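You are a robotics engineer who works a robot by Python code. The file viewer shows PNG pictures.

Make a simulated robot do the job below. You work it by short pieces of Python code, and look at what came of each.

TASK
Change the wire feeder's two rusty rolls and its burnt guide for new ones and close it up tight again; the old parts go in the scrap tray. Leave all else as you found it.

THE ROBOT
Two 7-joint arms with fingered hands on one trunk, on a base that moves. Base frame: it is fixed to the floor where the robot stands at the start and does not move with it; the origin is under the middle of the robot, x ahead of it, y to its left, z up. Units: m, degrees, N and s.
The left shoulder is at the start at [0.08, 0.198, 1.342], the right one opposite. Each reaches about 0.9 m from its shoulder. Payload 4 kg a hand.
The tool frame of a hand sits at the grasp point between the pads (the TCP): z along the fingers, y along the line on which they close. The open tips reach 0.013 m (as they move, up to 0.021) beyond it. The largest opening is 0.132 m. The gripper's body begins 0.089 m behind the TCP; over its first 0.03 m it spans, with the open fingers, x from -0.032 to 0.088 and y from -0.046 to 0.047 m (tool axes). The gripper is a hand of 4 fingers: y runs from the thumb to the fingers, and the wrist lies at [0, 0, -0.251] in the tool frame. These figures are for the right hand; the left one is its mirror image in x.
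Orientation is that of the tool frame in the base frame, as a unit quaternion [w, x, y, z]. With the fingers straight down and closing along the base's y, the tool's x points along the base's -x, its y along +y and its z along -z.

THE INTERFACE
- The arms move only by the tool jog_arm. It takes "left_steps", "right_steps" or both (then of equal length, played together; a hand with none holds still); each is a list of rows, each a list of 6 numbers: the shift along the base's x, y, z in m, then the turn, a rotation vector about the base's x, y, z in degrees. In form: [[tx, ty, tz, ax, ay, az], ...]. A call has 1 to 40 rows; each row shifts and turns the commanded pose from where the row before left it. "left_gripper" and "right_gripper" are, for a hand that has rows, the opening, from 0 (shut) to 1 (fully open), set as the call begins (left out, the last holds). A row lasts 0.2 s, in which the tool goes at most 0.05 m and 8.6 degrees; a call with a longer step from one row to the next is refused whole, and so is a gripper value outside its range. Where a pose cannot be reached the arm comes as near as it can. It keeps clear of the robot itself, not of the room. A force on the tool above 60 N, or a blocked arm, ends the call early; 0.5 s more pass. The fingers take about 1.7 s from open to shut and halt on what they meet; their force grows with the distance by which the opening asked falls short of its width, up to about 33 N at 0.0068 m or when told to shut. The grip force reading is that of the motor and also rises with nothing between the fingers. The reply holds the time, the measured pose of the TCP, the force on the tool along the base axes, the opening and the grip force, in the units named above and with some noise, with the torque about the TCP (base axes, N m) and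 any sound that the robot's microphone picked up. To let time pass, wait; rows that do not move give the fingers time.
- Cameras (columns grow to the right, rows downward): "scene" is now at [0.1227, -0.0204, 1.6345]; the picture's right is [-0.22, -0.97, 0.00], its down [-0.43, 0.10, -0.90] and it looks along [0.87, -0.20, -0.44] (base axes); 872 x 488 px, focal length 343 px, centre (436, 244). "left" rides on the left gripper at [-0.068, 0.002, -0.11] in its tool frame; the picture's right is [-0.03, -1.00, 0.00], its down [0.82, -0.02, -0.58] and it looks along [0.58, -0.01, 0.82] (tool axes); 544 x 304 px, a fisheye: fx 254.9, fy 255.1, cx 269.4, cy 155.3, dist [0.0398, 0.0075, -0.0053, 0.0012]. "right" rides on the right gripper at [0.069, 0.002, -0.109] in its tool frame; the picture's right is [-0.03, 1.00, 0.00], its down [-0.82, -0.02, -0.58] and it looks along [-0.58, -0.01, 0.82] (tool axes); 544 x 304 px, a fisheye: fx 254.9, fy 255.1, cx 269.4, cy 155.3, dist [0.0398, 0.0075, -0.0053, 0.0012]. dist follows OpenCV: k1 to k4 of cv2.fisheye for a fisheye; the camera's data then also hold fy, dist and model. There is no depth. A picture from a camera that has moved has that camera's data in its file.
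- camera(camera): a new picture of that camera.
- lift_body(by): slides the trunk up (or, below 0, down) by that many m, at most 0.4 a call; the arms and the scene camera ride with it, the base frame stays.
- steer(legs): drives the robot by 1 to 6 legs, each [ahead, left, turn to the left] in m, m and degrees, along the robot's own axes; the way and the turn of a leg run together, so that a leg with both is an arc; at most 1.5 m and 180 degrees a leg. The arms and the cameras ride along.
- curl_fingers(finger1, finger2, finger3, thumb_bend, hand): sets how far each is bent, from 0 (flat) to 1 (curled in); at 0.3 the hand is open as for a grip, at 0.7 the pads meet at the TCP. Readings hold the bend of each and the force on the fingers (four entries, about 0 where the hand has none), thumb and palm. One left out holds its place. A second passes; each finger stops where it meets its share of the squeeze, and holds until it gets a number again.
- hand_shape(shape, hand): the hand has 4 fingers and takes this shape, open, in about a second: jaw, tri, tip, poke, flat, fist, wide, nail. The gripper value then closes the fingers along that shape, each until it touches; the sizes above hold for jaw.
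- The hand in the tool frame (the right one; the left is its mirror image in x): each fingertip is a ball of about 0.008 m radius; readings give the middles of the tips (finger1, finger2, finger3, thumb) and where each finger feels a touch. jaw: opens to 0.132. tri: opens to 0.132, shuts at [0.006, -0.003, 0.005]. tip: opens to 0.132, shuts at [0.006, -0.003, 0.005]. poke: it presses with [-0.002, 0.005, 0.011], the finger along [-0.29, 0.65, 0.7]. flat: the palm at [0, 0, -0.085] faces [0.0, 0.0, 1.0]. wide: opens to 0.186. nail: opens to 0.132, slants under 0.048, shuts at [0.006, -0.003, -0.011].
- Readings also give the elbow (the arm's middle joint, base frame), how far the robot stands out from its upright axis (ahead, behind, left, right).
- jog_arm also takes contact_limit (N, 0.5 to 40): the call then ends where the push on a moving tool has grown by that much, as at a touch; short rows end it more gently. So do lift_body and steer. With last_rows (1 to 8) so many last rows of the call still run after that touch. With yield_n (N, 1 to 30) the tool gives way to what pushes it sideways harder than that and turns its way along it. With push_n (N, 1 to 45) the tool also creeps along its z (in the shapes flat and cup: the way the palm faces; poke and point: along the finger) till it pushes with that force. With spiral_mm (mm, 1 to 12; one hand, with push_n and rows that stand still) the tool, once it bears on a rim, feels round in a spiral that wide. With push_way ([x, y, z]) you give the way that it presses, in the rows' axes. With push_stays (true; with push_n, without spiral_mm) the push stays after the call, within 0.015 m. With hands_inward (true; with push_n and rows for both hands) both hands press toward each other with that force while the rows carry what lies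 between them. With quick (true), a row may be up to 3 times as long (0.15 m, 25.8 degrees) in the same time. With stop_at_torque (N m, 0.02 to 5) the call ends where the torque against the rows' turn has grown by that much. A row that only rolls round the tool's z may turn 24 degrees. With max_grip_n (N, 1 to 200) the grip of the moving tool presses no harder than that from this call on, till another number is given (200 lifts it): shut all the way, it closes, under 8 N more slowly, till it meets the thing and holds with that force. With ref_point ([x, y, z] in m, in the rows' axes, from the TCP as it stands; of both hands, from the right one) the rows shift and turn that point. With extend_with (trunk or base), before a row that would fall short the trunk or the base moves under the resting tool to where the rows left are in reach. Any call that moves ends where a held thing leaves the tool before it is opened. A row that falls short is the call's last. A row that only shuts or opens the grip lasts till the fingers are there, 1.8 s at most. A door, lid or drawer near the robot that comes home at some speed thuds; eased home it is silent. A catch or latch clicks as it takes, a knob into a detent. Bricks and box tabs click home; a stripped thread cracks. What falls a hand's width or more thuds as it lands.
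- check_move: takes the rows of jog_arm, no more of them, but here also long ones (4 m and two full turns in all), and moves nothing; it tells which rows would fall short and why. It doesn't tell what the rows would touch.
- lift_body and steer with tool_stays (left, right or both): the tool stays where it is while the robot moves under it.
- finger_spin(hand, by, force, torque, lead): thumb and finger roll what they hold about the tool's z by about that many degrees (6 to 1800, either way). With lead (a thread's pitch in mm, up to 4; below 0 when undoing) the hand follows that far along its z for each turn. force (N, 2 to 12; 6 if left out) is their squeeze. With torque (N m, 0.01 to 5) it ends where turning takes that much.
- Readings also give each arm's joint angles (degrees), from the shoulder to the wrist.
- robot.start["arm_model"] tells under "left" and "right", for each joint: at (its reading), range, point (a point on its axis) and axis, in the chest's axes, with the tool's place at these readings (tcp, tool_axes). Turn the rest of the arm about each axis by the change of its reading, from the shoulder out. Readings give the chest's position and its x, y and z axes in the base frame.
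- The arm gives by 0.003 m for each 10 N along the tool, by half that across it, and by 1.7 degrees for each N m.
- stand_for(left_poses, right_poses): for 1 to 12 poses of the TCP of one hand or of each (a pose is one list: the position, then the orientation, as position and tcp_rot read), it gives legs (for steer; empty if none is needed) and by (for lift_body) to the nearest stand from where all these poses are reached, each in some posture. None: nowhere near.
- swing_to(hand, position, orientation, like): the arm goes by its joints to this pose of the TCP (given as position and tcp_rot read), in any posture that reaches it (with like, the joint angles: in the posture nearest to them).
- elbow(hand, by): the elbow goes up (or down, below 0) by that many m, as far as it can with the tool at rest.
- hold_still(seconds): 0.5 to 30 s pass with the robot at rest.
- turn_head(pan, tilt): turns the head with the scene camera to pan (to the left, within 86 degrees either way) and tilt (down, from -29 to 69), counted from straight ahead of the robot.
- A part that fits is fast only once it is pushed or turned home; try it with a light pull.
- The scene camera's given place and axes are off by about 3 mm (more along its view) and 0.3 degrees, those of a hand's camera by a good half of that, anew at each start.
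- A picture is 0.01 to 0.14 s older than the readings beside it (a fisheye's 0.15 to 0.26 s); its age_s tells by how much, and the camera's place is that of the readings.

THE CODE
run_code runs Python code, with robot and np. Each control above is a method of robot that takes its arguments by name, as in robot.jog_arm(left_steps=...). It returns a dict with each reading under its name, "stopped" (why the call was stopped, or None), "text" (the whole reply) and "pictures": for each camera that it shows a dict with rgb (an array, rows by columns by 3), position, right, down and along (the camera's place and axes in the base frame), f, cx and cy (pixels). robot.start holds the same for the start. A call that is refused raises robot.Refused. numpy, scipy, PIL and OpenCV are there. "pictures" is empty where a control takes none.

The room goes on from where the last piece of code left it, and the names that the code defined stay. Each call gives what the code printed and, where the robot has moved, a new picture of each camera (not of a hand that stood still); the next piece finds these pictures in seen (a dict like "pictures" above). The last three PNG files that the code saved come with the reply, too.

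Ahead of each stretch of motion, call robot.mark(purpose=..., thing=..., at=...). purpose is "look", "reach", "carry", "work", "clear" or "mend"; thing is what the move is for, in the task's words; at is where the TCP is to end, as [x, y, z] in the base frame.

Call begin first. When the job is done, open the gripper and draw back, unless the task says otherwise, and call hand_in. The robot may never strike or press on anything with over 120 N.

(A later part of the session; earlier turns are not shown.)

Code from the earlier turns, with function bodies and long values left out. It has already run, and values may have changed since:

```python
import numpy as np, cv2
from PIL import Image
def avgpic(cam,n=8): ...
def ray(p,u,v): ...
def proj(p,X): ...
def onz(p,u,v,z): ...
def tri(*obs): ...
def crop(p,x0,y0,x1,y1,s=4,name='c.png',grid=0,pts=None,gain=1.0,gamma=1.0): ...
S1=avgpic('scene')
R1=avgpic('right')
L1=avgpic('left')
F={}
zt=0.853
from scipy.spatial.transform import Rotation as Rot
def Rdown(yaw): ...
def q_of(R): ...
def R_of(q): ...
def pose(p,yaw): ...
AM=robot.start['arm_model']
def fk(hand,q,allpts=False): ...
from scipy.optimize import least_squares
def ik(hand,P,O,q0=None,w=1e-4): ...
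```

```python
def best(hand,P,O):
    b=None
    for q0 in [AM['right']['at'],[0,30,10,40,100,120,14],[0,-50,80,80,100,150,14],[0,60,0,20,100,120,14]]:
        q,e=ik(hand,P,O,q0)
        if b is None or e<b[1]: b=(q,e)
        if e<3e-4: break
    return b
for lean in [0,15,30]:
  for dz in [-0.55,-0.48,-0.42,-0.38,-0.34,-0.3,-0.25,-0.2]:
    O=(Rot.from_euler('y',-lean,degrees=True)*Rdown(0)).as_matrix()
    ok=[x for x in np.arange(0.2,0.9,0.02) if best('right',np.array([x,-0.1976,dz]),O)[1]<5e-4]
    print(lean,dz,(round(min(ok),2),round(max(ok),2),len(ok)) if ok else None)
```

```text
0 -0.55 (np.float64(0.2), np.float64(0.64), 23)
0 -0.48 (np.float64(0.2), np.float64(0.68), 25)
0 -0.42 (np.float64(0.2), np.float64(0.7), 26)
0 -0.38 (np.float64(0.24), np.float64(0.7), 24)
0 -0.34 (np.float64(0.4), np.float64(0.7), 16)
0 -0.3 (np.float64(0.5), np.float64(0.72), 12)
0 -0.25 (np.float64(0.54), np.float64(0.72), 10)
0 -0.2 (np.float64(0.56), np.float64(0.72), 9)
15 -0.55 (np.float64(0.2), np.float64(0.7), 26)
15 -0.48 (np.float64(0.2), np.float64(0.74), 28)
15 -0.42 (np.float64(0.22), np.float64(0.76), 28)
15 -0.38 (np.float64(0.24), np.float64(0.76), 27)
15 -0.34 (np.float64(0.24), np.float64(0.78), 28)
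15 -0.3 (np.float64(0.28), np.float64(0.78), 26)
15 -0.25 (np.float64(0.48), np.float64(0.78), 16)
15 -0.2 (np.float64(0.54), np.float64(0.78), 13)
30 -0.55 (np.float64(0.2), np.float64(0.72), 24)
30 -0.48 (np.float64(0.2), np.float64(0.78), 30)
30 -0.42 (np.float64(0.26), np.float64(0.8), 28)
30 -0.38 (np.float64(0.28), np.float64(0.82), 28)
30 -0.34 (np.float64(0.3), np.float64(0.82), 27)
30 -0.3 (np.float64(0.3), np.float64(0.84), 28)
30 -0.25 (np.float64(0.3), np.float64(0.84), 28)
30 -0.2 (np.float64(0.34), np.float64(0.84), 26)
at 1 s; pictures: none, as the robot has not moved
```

```python
last=robot.start
def rows_to(p0,R0,p1,R1,n=1):
    dp=(np.array(p1)-np.array(p0))/n; rv=np.degrees((R1*R0.inv()).as_rotvec())/n
    return [list(map(float,np.r_[dp,rv])) for i in range(n)]
pR=np.array(last['right_position']); RR=R_of(last['right_tcp_rot'])
for x in [0.34,0.30,0.26,0.22]:
  for z in [0.95,0.87]:
    for yaw in [0,90]:
        c=robot.check_move(right_steps=rows_to(pR,RR,[x,0.02,z],Rdown(yaw),1))
        print(x,z,yaw,c['text'][:300].replace('\n',' | '))
o,d=ray(L1,325,192); print(o+d*(0-o[1])/d[1])
o,d=ray(L1,342,300); print(o+d*(0-o[1])/d[1])
```

```text
0.34 0.95 0 every row is in reach | right fingertips at the last pose, as now bent (base frame): [[0.321, 0.094, 0.946], [0.357, 0.094, 0.946], [0.357, -0.054, 0.946], [0.321, -0.054, 0.946]]
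0.34 0.95 90 every row is in reach | right fingertips at the last pose, as now bent (base frame): [[0.265, 0.002, 0.946], [0.265, 0.038, 0.946], [0.413, 0.038, 0.946], [0.413, 0.002, 0.946]]
0.34 0.87 0 every row is in reach | right fingertips at the last pose, as now bent (base frame): [[0.321, 0.094, 0.866], [0.357, 0.094, 0.866], [0.357, -0.054, 0.866], [0.321, -0.054, 0.866]]
0.34 0.87 90 every row is in reach | right fingertips at the last pose, as now bent (base frame): [[0.265, 0.002, 0.866], [0.265, 0.038, 0.866], [0.413, 0.038, 0.866], [0.413, 0.002, 0.866]]
0.3 0.95 0 every row is in reach | right fingertips at the last pose, as now bent (base frame): [[0.281, 0.094, 0.946], [0.317, 0.094, 0.946], [0.317, -0.054, 0.946], [0.281, -0.054, 0.946]]
0.3 0.95 90 every row is in reach | right fingertips at the last pose, as now bent (base frame): [[0.225, 0.002, 0.946], [0.225, 0.038, 0.946], [0.373, 0.038, 0.946], [0.373, 0.002, 0.946]]
0.3 0.87 0 every row is in reach | right fingertips at the last pose, as now bent (base frame): [[0.281, 0.094, 0.866], [0.317, 0.094, 0.866], [0.317, -0.054, 0.866], [0.281, -0.054, 0.866]]
0.3 0.87 90 every row is in reach | right fingertips at the last pose, as now bent (base frame): [[0.225, 0.002, 0.866], [0.225, 0.038, 0.866], [0.373, 0.038, 0.866], [0.373, 0.002, 0.866]]
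0.26 0.95 0 every row is in reach | right fingertips at the last pose, as now bent (base frame): [[0.241, 0.094, 0.946], [0.277, 0.094, 0.946], [0.277, -0.054, 0.946], [0.241, -0.054, 0.946]]
0.26 0.95 90 every row is in reach | right fingertips at the last pose, as now bent (base frame): [[0.185, 0.002, 0.946], [0.185, 0.038, 0.946], [0.333, 0.038, 0.946], [0.333, 0.002, 0.946]]
0.26 0.87 0 every row is in reach | right fingertips at the last pose, as now bent (base frame): [[0.241, 0.094, 0.866], [0.277, 0.094, 0.866], [0.277, -0.054, 0.866], [0.241, -0.054, 0.866]]
0.26 0.87 90 every row is in reach | right fingertips at the last pose, as now bent (base frame): [[0.185, 0.002, 0.866], [0.185, 0.038, 0.866], [0.333, 0.038, 0.866], [0.333, 0.002, 0.866]]
0.22 0.95 0 every row is in reach | right fingertips at the last pose, as now bent (base frame): [[0.201, 0.094, 0.946], [0.237, 0.094, 0.946], [0.237, -0.054, 0.946], [0.201, -0.054, 0.946]]
0.22 0.95 90 every row is in reach | right fingertips at the last pose, as now bent (base frame): [[0.145, 0.002, 0.946], [0.145, 0.038, 0.946], [0.293, 0.038, 0.946], [0.293, 0.002, 0.946]]
0.22 0.87 0 every row is in reach | right fingertips at the last pose, as now bent (base frame): [[0.201, 0.094, 0.866], [0.237, 0.094, 0.866], [0.237, -0.054, 0.866], [0.201, -0.054, 0.866]]
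0.22 0.87 90 every row is in reach | right fingertips at the last pose, as now bent (base frame): [[0.145, 0.002, 0.866], [0.145, 0.038, 0.866], [0.293, 0.038, 0.866], [0.293, 0.002, 0.866]]
[-0.0397  0.      0.3879]
[-0.0934  0.      0.7838]
at 1 s; pictures: scene
```

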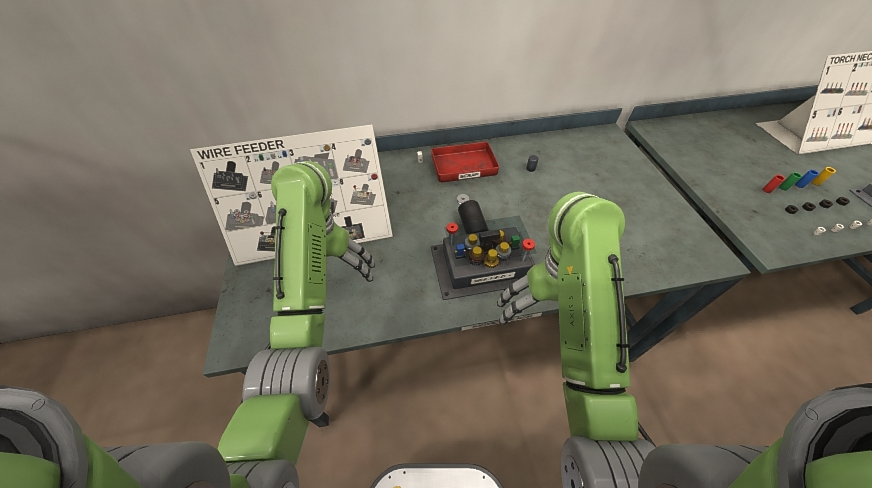

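```python
from scipy.interpolate import CubicSpline, PchipInterpolator
from scipy.spatial.transform import Slerp
st=dict(robot.start)
def upd(r,show=('left','right')):
    global st
    st.update({k:v for k,v in r.items() if k!='pictures'})
    print('t',r.get('time'),'stopped:',r.get('stopped'))
    known=('time','left_','right_','trunk travel','robot x','stands out','chest','head pan')
    for l in r['text'].split('\n'):
        if not l.startswith(known): print('  >>',l)
    for h in show:
        R=R_of(st[h+'_tcp_rot']); z=R.apply([0,0,1]); y=R.apply([0,1,0])
        print(' ',h,'p',st[h+'_position'],'yaw %.1f'%np.degrees(np.arctan2(-y[0],y[1])),'z',np.round(z,3),'F',st[h+'_ft_force'],'T',st[h+'_ft_torque'],'w',st[h+'_grip_width'],'gf',st[h+'_finger_force'],st[h+'_finger forces'])
    return r
def P(h): return np.array(st[h+'_position'],float)
def O(h): return R_of(st[h+'_tcp_rot'])
def YAW(h):
    y=O(h).apply([0,1,0]); return np.degrees(np.arctan2(-y[0],y[1]))
def path(h,pts,Rs,vmax=0.04,wmax=8.0,n=None,ease=True,p0=None,R0=None):
    """smooth rows from the present pose through pts (orientations Rs, steps <180 deg)"""
    pp=np.array([P(h) if p0 is None else p0]+[np.array(p,float) for p in pts]); RR=[O(h) if R0 is None else R0]+list(Rs)
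    seg=[max(np.linalg.norm(pp[i+1]-pp[i])/vmax,np.degrees((RR[i+1]*RR[i].inv()).magnitude())/wmax,1e-3) for i in range(len(pts))]
    s=np.r_[0,np.cumsum(seg)]
    f=PchipInterpolator(s,pp) if len(pts)>1 else (lambda t:pp[0]+np.outer(t/s[-1],pp[1]-pp[0]))
    sl=Slerp(s,Rot.concatenate(RR))
    N=n or max(2,int(np.ceil(s[-1]))+(2 if ease else 0))
    while True:
        w=np.ones(N)
        if ease and N>=4: w[0]=w[-1]=0.35; w[1]=w[-2]=0.8
        t=np.clip(np.r_[0,np.cumsum(w)]/w.sum()*s[-1],0,s[-1])
        X=f(t); Q=sl(t)
        rows=np.c_[np.diff(X,axis=0),np.degrees((Q[1:]*Q[:-1].inv()).as_rotvec())]
        if np.linalg.norm(rows[:,:3],axis=1).max()<=0.0495 and np.linalg.norm(rows[:,3:],axis=1).max()<=8.55: break
        N+=1
    return rows.tolist()
def both(la,ra,**kw):
    a=path('left',*la,**kw); b=path('right',*ra,**kw); N=max(len(a),len(b))
    return path('left',*la,n=N,**kw),path('right',*ra,n=N,**kw)
robot.mark(purpose="reach",thing="wire feeder's cover nuts",at=[0.66,0.10,1.05])
upd(robot.lift_body(by=0.085))
a,b=both(([[0.40,0.21,1.045],[0.28,0.19,1.05]],[Rdown(90),Rdown(179.9)]),([[0.24,-0.2,1.05]],[Rdown(0)]))
print(len(a),robot.check_move(left_steps=a,right_steps=b)['text'])
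```

```text
t 2.9 stopped: None
  left p [0.5342, 0.2223, 1.0393] yaw -0.0 z [-0.002  0.    -1.   ] F [0.0, -0.1, -0.9] T [-0.03, 0.03, -0.01] w 0.1319 gf 0.0 [0.0, 0.1, 0.0, 0.0, 0.1, 0.0]
  right p [0.4111, -0.2044, 1.0823] yaw -0.0 z [-0.002  0.    -1.   ] F [-0.4, -0.1, 0.4] T [0.03, 0.0, 0.05] w 0.1318 gf 0.2 [0.0, 0.1, 0.1, 0.1, 0.1, 0.0]
25 every row is in reach
left fingertips at the last pose, as now bent (base frame): [[0.26, 0.117, 1.046], [0.296, 0.117, 1.046], [0.297, 0.265, 1.046], [0.261, 0.265, 1.046]]
right fingertips at the last pose, as now bent (base frame): [[0.222, -0.125, 1.045], [0.258, -0.125, 1.045], [0.258, -0.273, 1.045], [0.222, -0.273, 1.045]]
at 3 s; pictures: scene, right, left
```

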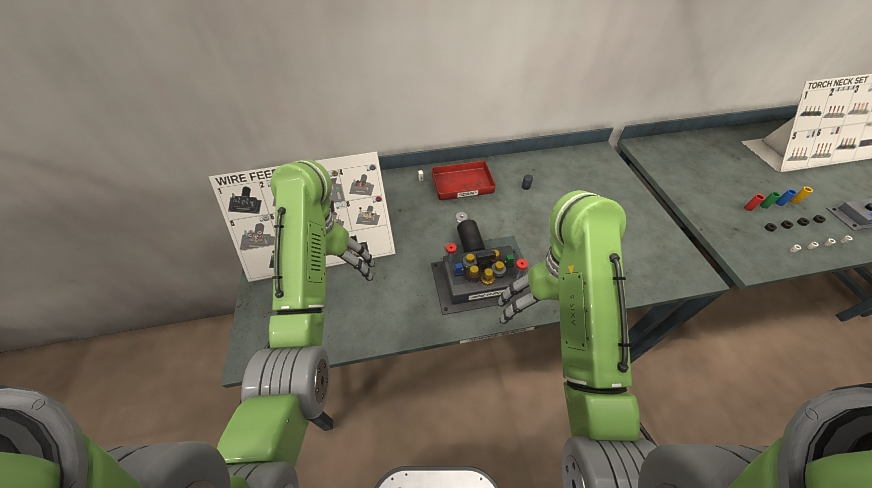

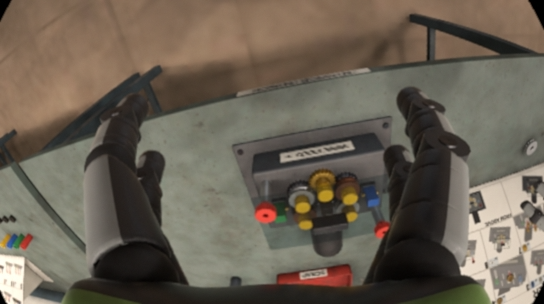

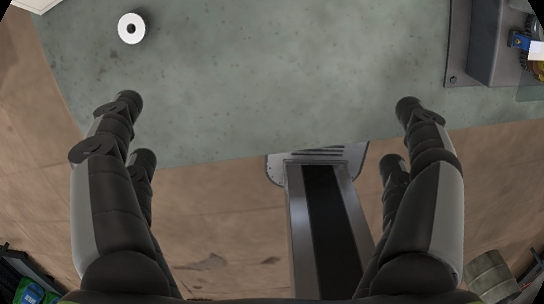

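```python
S2=avgpic('scene',5); R2=avgpic('right',5); L2=avgpic('left',5)
upd(robot.jog_arm(left_steps=a,right_steps=b,left_gripper=0.45,right_gripper=0.45))
print(st['left_joint angles'],st['right_joint angles'],st['chest position'],st['stands out'])
S3=avgpic('scene',8); R3=avgpic('right',5); L3=avgpic('left',8)
crop(S3,200,140,410,290,6,'a.png',10)
crop(L2,480,0,544,100,9,'b.png',10)
crop(L3,140,170,544,304,4,'c.png',20)
```

```text
t 8.2 stopped: None
  >> left joints allow a turn about the tool's z of: [190.0, -150.0]
  >> right joints allow a turn about the tool's z of: [150.0, -180.0]
  left p [0.2787, 0.191, 1.0512] yaw 179.7 z [ 0.     0.004 -1.   ] F [0.8, -0.4, 0.4] T [-0.01, -0.03, 0.0] w 0.0595 gf 0.1 [0.0, 0.0, 0.0, 0.0, 0.0, 0.0]
  right p [0.2402, -0.2003, 1.0516] yaw -0.0 z [ 0.  0. -1.] F [0.0, -0.3, 0.2] T [0.0, -0.04, -0.01] w 0.059 gf 0.1 [0.0, 0.1, 0.0, 0.0, 0.0, 0.0]
[-2.3, -62.0, 70.4, 109.9, 104.6, 164.9, 16.8] [1.1, -66.9, 64.1, 120.4, 107.4, 162.2, 16.2] [-0.0004, 0.001, 1.4289] [0.333, 0.275, 0.275, 0.275]
at 8 s; pictures: scene, right, left, a.png, b.png, c.png
```

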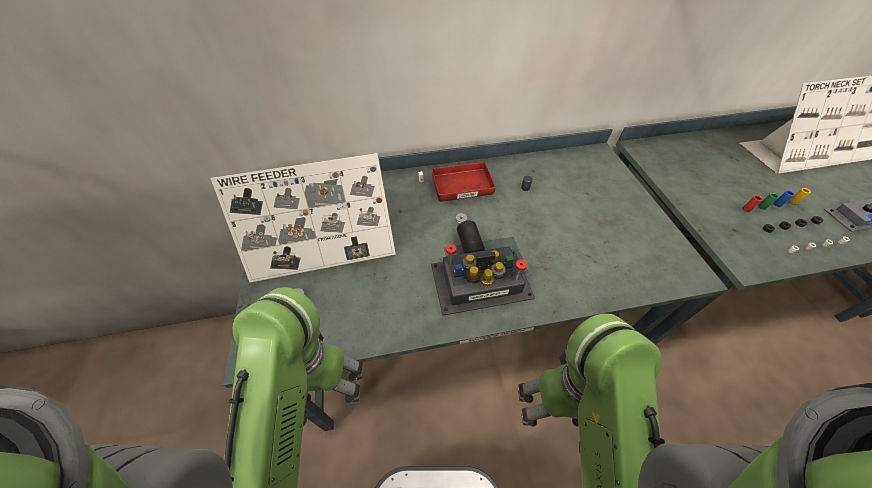

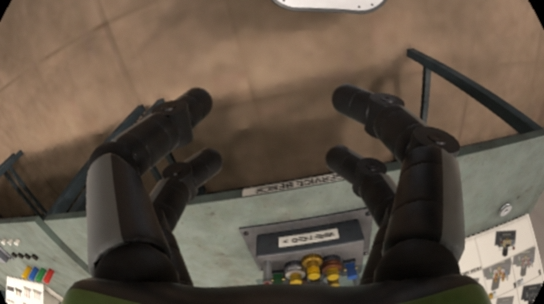

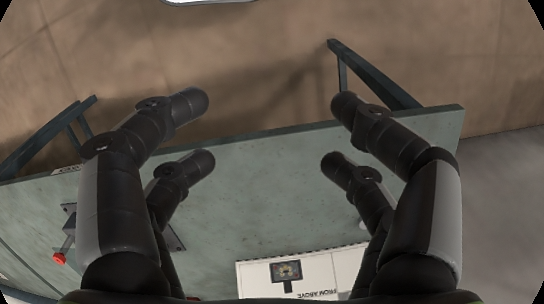

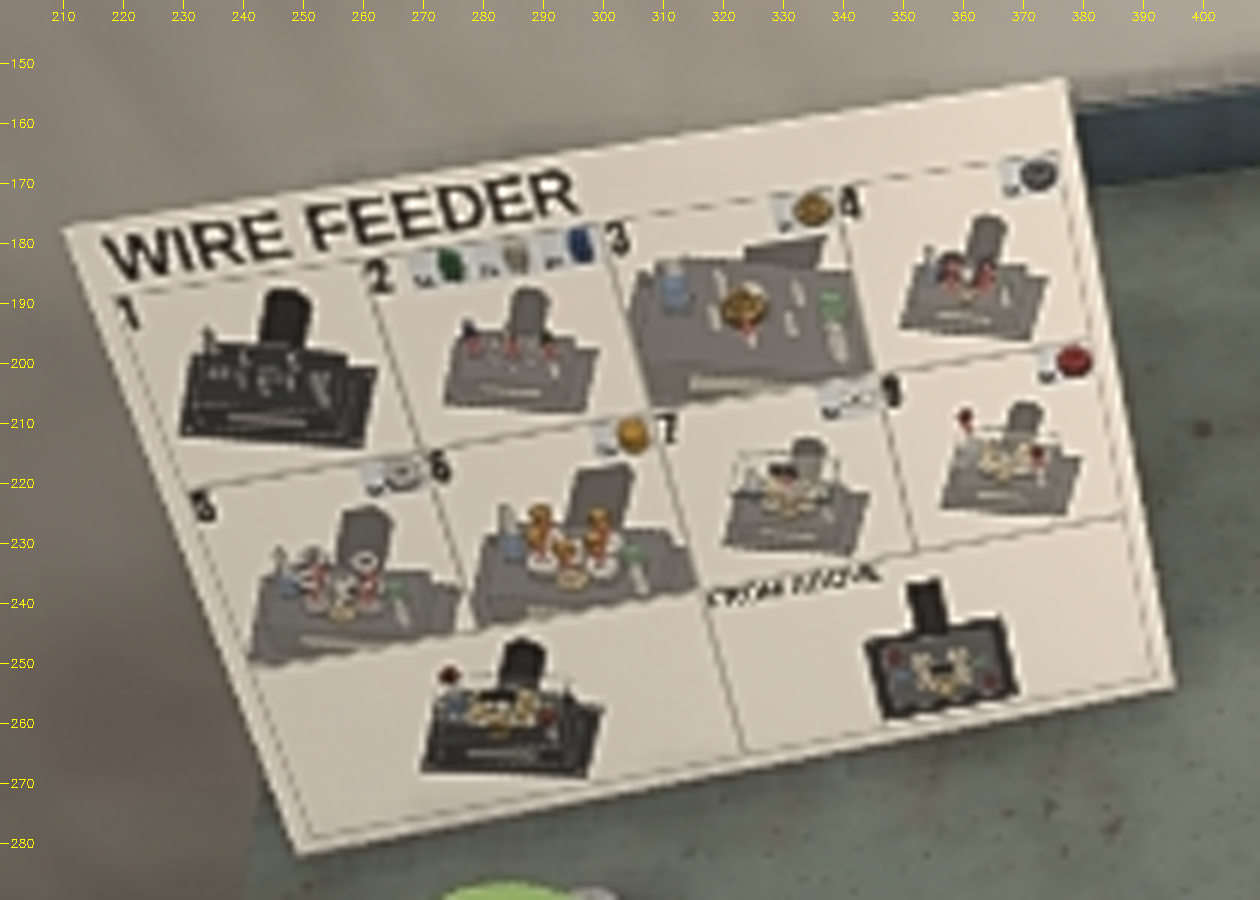

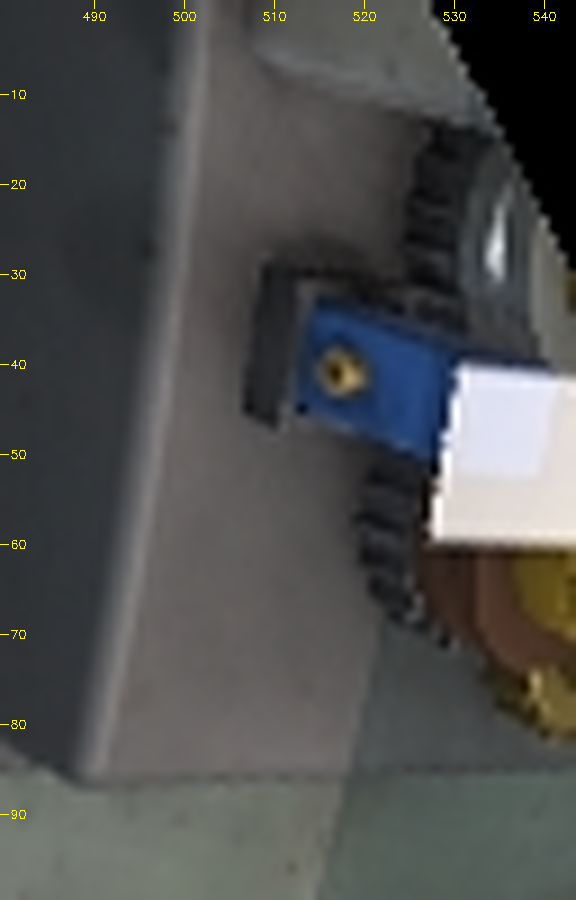

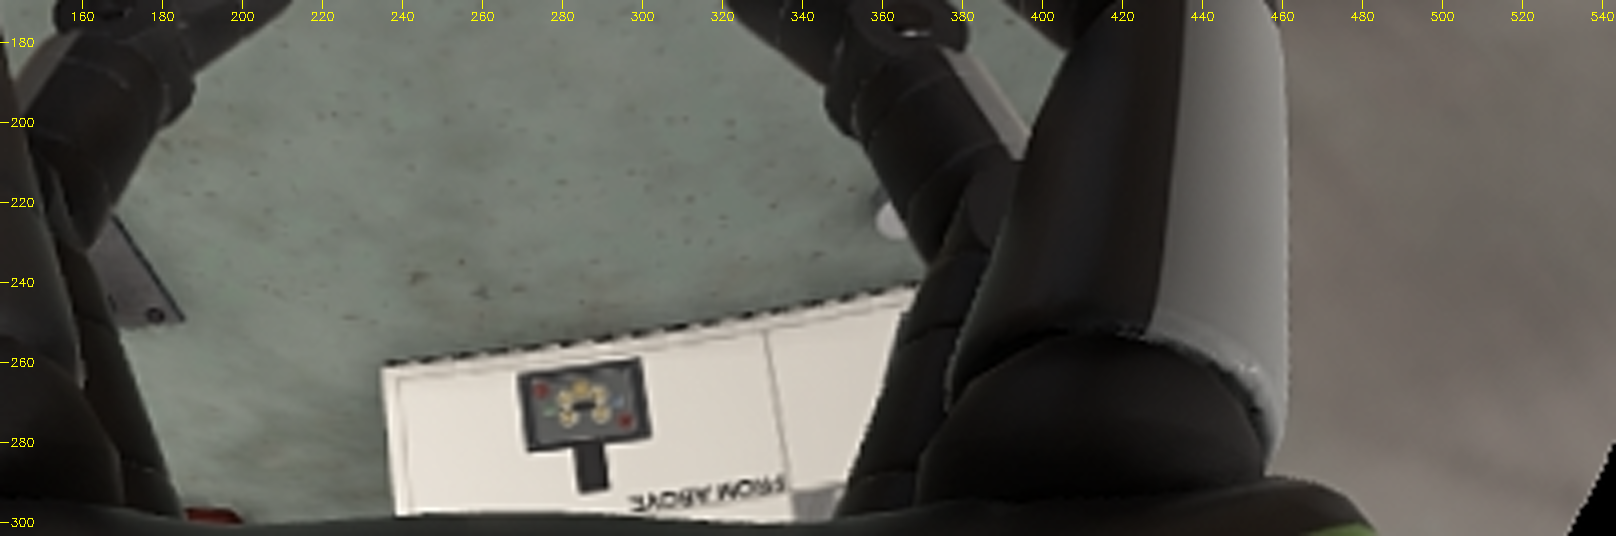

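```python
th=11.0
d=np.array([0.372,-0.155])-np.array(st['robot x, y, heading'][:2])*0
c,s=np.cos(np.radians(th/2)),np.sin(np.radians(th/2))
leg=np.array([c*d[0]+s*d[1],-s*d[0]+c*d[1]])/np.sinc(th/360)
print(leg)
robot.mark(purpose="reach",thing="wire feeder",at=[0.646,-0.306,1.05])
upd(robot.steer(legs=[[float(leg[0]),float(leg[1]),th]]))
print(st['robot x, y, heading'],st['chest position'],st['chest axes'])
upd(robot.turn_head(pan=0,tilt=69),())
upd(robot.hand_shape(shape='tip',hand='right'),('right',))
print(st['right_fingertips'],st['right_bend'])
```

```text
[ 0.356  -0.1902]
t 10.9 stopped: None
  left p [0.6058, 0.0808, 1.0508] yaw -170.1 z [-0.     0.002 -1.   ] F [-0.8, -0.9, -0.4] T [-0.05, 0.0, 0.01] w 0.0595 gf 0.1 [0.1, 0.0, 0.1, 0.1, 0.0, 0.0]
  right p [0.6378, -0.3108, 1.0516] yaw 10.2 z [ 0.    -0.002 -1.   ] F [-0.4, 0.7, 0.5] T [-0.02, -0.02, -0.01] w 0.059 gf 0.1 [0.0, 0.1, 0.1, 0.0, 0.1, 0.1]
[0.3683, -0.1578, 10.4] [0.3658, -0.1571, 1.4287] [[0.9838, 0.1792, 0.0024], [-0.1792, 0.9838, -0.0013], [-0.0026, 0.0009, 1.0]]
t 12.1 stopped: None
t 13.0 stopped: None
  right p [0.6411, -0.3118, 1.0505] yaw 10.3 z [ 0.  0. -1.] F [0.1, -0.3, 0.3] T [0.0, 0.01, 0.02] w 0.1288 gf 0.0 [0.0, 0.0, 0.0, 0.0, 0.0, 0.0]
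[[0.018, 0.0736, 0.0047], [-0.0177, 0.0742, 0.0056], [-0.018, -0.0734, 0.0053], [0.0175, -0.075, 0.0045]] [0.3, 0.3, 0.3, 0.32]
at 13 s; pictures: scene, right, left
```

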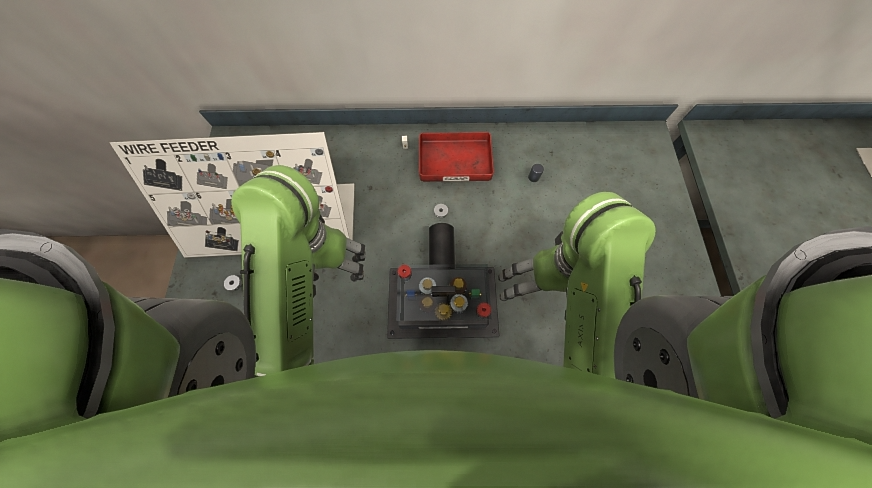

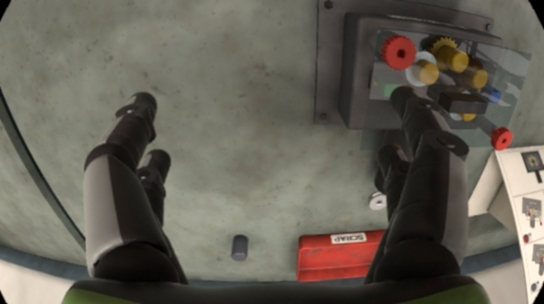

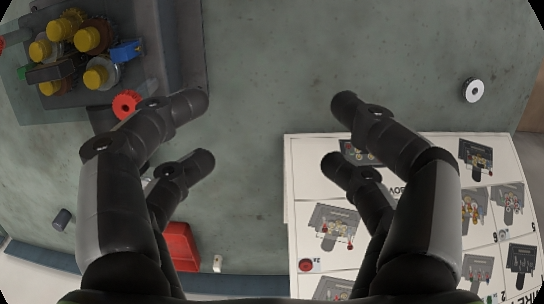

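```python
S4=avgpic('scene',8); R4=avgpic('right',8); L4=avgpic('left',8)
crop(S4,380,195,510,345,8,'a.png',10)
crop(R4,310,0,544,160,6,'b.png',10)
crop(L4,0,0,215,150,7,'c.png',10,gamma=0.75)
```

```text
at 13 s; pictures: a.png, b.png, c.png
```

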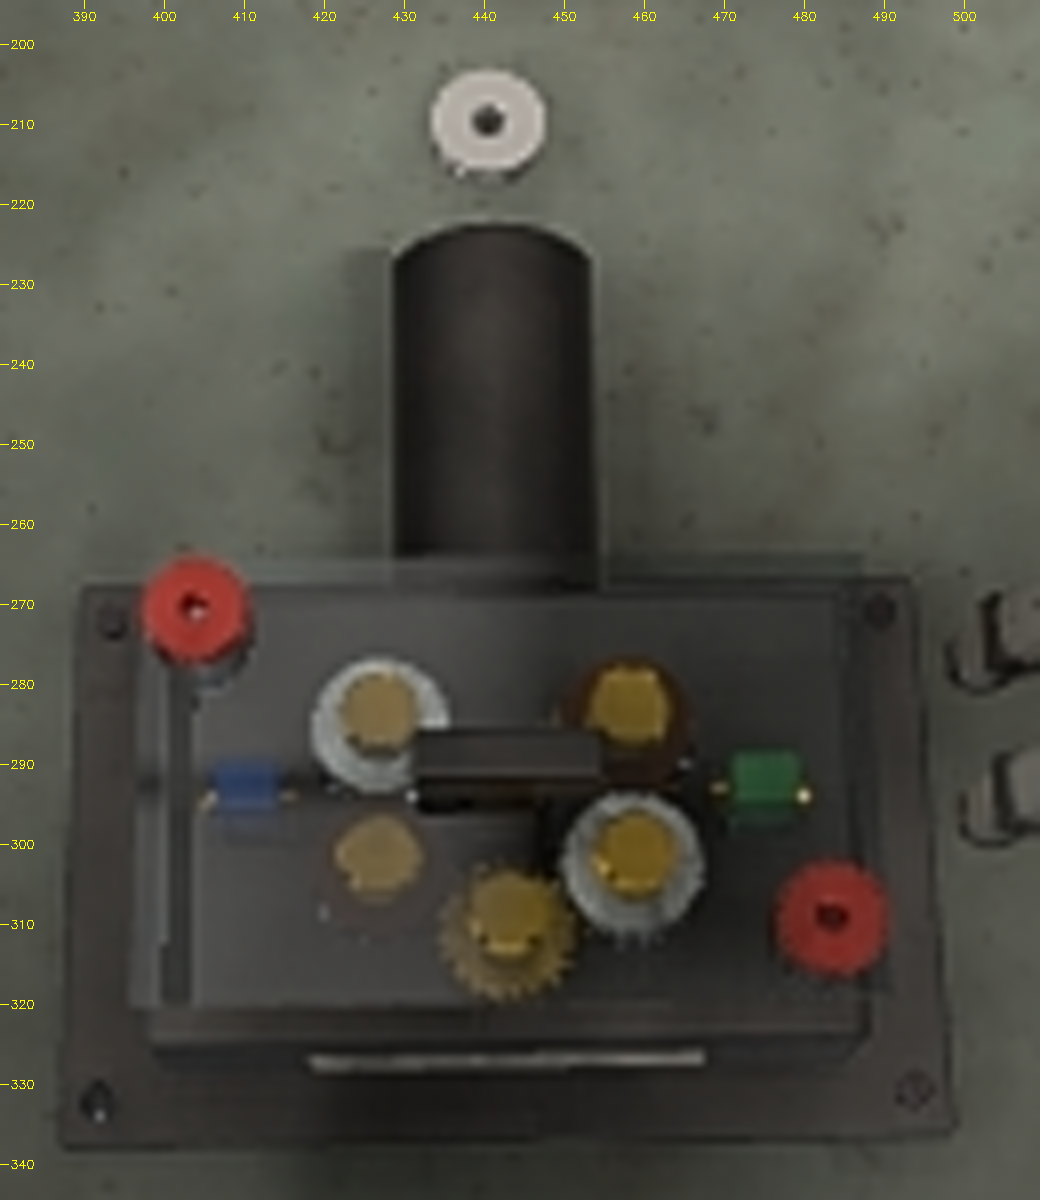

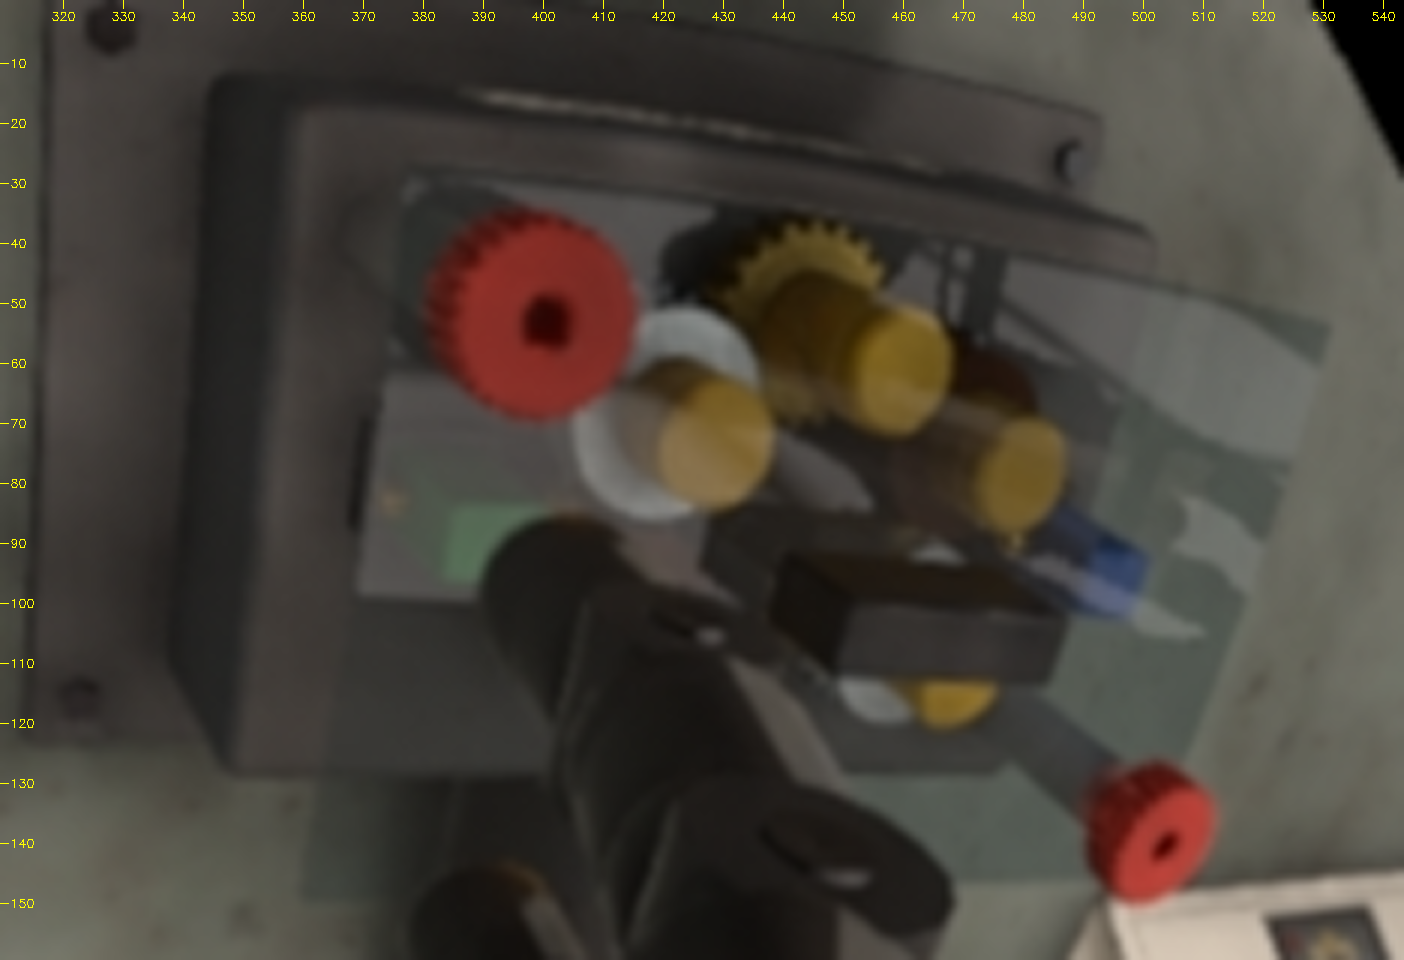

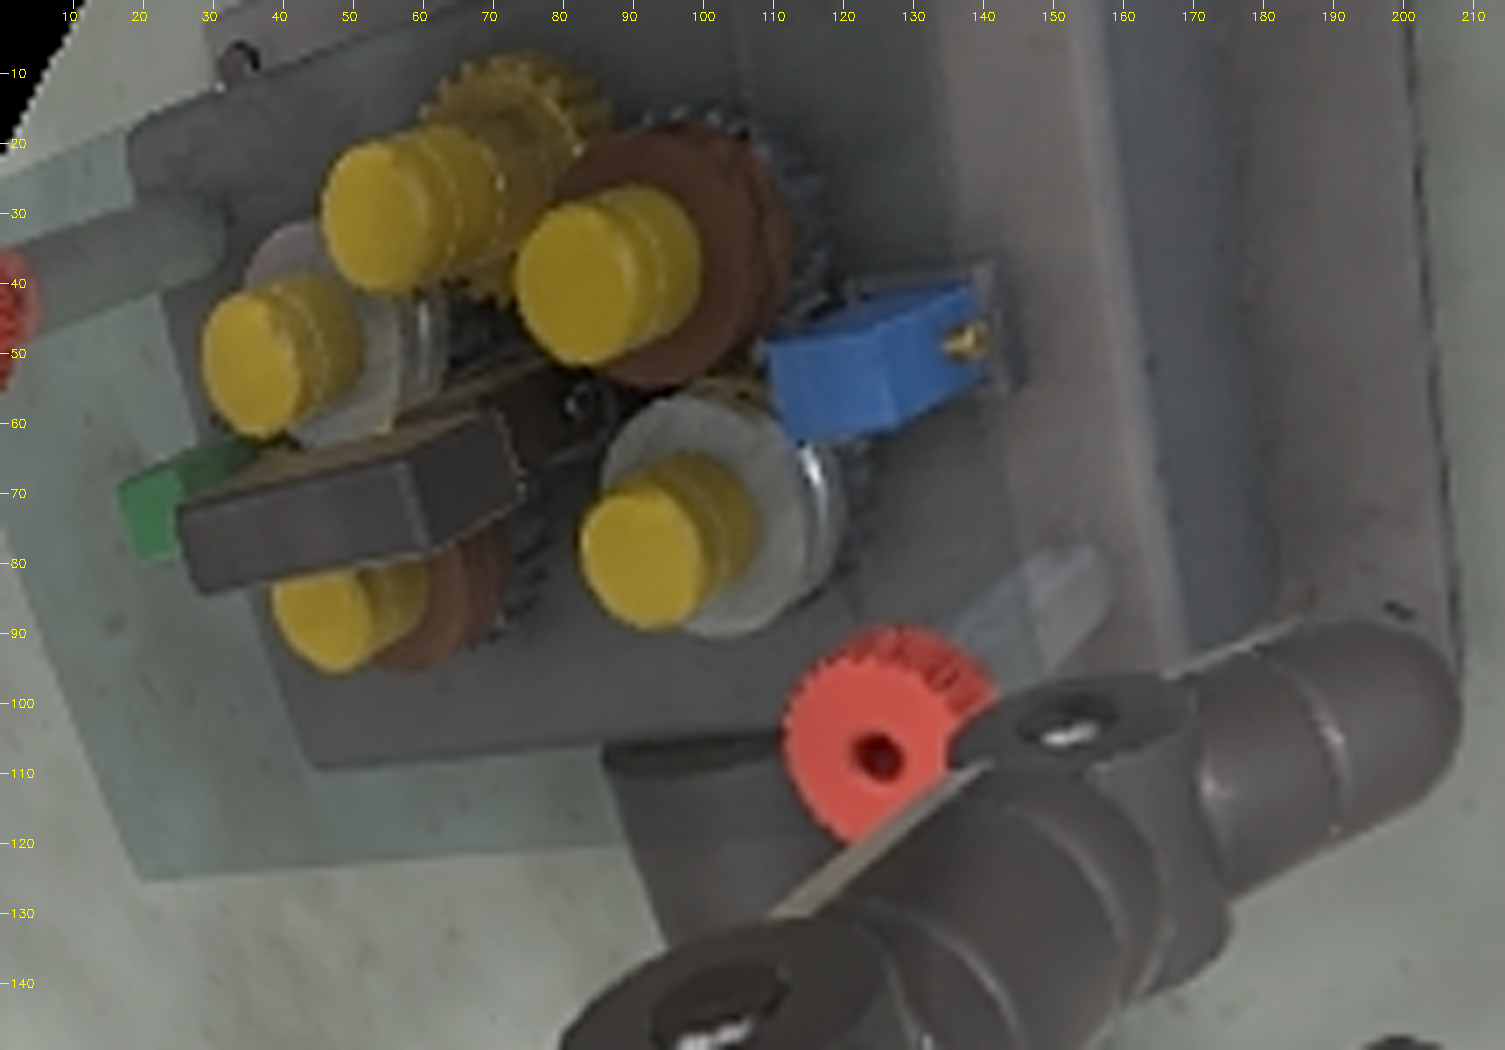

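```python
G={}
G['nutR']=tri((S4,483.4,309.0),(R4,400.6,53.0))
G['nutL']=tri((L4,125,107.6),(R4,503.3,140.2))
G['nutL_s']=tri((L4,125,107.6),(R4,503.3,140.2),(S4,403.8,270.2))
G['capC']=tri((L4,53,30.5),(R4,460,61.5))
G['capFR']=tri((L4,35.5,51.5),(R4,428.8,73.8))
G['capFL']=tri((L4,82,40),(R4,479.5,78.5))
G['capBL']=tri((L4,91.5,78.7),(S4,426.8,283.2))
G['capBR']=tri((L4,45.8,86),(S4,458.2,282.5))
G['h_FL']=tri((L4,57.7,65.5),(R4,487.5,101.7))
G['h_BL']=tri((L4,60.3,77.5),(R4,484,113))
G['h_FR']=tri((L4,25,72.5),(R4,451,99.5))
G['h_BR']=tri((L4,28.5,84.5),(R4,449,112))
G['cov_BR']=tri((L4,20,125.3),(R4,359.7,149.3))
G['rollA']=tri((S4,440.5,209.5),(R4,377.5,202.5),(S1,462.6,197.8))
for k,v in G.items(): print(k,v)
for k,(u,v) in dict(capC=(442.8,308),capFR=(459,301),capFL=(426.8,301.3)).items(): print(k,onz(S4,u,v,G[k][0][2]))
ps=[robot.camera(camera='right')['pictures']['right'] for i in range(6)]
print(np.array([p['position'] for p in ps]), np.array([p['along'] for p in ps]))
print(robot.camera(camera='right')['text'])
crop(L4,280,120,544,304,5,'c.png',10)
```

```text
nutR (array([ 0.5956, -0.2138,  0.9706]), [0.0027, 0.0027])
nutL (array([ 0.6439, -0.0401,  0.9735]), [0.0015, 0.0015])
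nutL_s (array([ 0.6454, -0.0393,  0.9737]), [0.0008, 0.003, 0.003])
capC (array([ 0.5842, -0.1347,  0.9497]), [0.0008, 0.0008])
capFR (array([ 0.6063, -0.165 ,  0.9488]), [0.0007, 0.0007])
capFL (array([ 0.593 , -0.0987,  0.9489]), [0.0012, 0.0012])
capBL (array([ 0.6336, -0.0897,  0.9508]), [0.0018, 0.0018])
capBR (array([ 0.6468, -0.1555,  0.951 ]), [0.0021, 0.0021])
h_FL (array([ 0.6083, -0.1056,  0.9787]), [0.0015, 0.0015])
h_BL (array([ 0.6196, -0.1038,  0.9795]), [0.0011, 0.0011])
h_FR (array([ 0.6176, -0.1526,  0.9786]), [0.0011, 0.0011])
h_BR (array([ 0.6291, -0.1493,  0.9798]), [0.0012, 0.0012])
cov_BR (array([ 0.6958, -0.212 ,  0.9579]), [0.0013, 0.0013])
rollA (array([ 0.8594, -0.0805,  0.8596]), [0.0004, 0.0022, 0.0019])
capC [ 0.5895 -0.1321  0.9497]
capFR [ 0.6103 -0.163   0.9488]
capFL [ 0.5975 -0.0965  0.9489]
[[ 0.5739 -0.3223  1.1609]
 [ 0.5739 -0.3223  1.1609]
 [ 0.5739 -0.3223  1.1609]
 [ 0.5739 -0.3223  1.1609]
 [ 0.5739 -0.3223  1.1609]
 [ 0.5739 -0.3223  1.1609]] [[ 0.5698  0.0891 -0.8169]
 [ 0.5698  0.0891 -0.8169]
 [ 0.5698  0.0891 -0.8169]
 [ 0.5698  0.0891 -0.8169]
 [ 0.5698  0.0891 -0.8169]
 [ 0.5698  0.0891 -0.8169]]
taken
at 13 s; pictures: c.png
```

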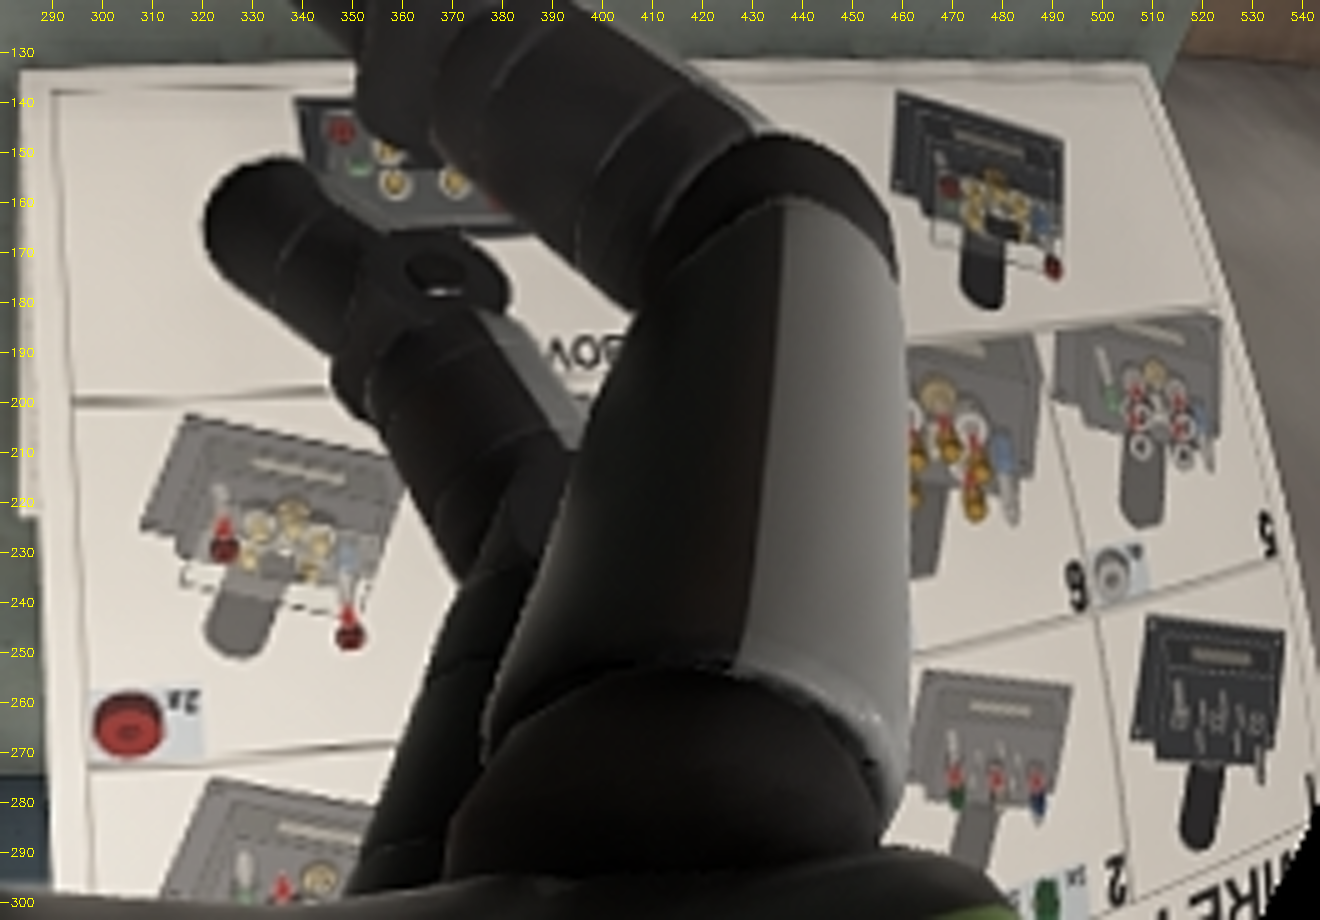

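```python
PICS=[('scene',S4),('right',R4),('left',L4)]
def mv(h,pts,Rs,grip=None,vmax=0.04,wmax=8.0,**kw):
    if not isinstance(Rs,(list,tuple)): Rs=[Rs]*len(pts)
    rows=path(h,pts,Rs,vmax=vmax,wmax=wmax)
    c=robot.check_move(**{h+'_steps':rows})
    if not c['text'].startswith('every row'): print(c['text']); raise RuntimeError('not in reach')
    a={h+'_steps':rows}
    if grip is not None: a[h+'_gripper']=float(grip)
    return upd(robot.jog_arm(**a,**kw),(h,))
robot.mark(purpose="reach",thing="right cover nut",at=[0.603,-0.212,1.005])
mv('right',[[0.603,-0.212,1.008]],Rdown(11),grip=0.36,vmax=0.025)
print(st['right_fingertips'],st['right_bend'],st['right_joint angles'])
R5=avgpic('right',8); S5=avgpic('scene',6); L5=avgpic('left',6)
crop(R5,0,0,544,304,3,'a.png',20)
crop(S5,420,200,620,350,6,'b.png',10)
```

```text
t 14.9 stopped: None
  >> right joints allow a turn about the tool's z of: [120.0, -240.0]
  right p [0.6029, -0.2129, 1.005] yaw 10.8 z [ 0.  0. -1.] F [-0.7, 0.4, -0.9] T [0.02, 0.01, 0.0] w 0.0459 gf 0.0 [0.1, 0.0, 0.0, 0.1, 0.0, 0.0]
[[0.0175, 0.0272, 0.005], [-0.0177, 0.0272, 0.0054], [-0.0174, -0.0271, 0.0057], [0.0181, -0.0339, 0.0049]] [0.59, 0.59, 0.59, 0.54] [-36.2, -49.7, 41.2, 125.1, 111.1, 158.1, 56.9]
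at 15 s; pictures: scene, right, a.png, b.png
```

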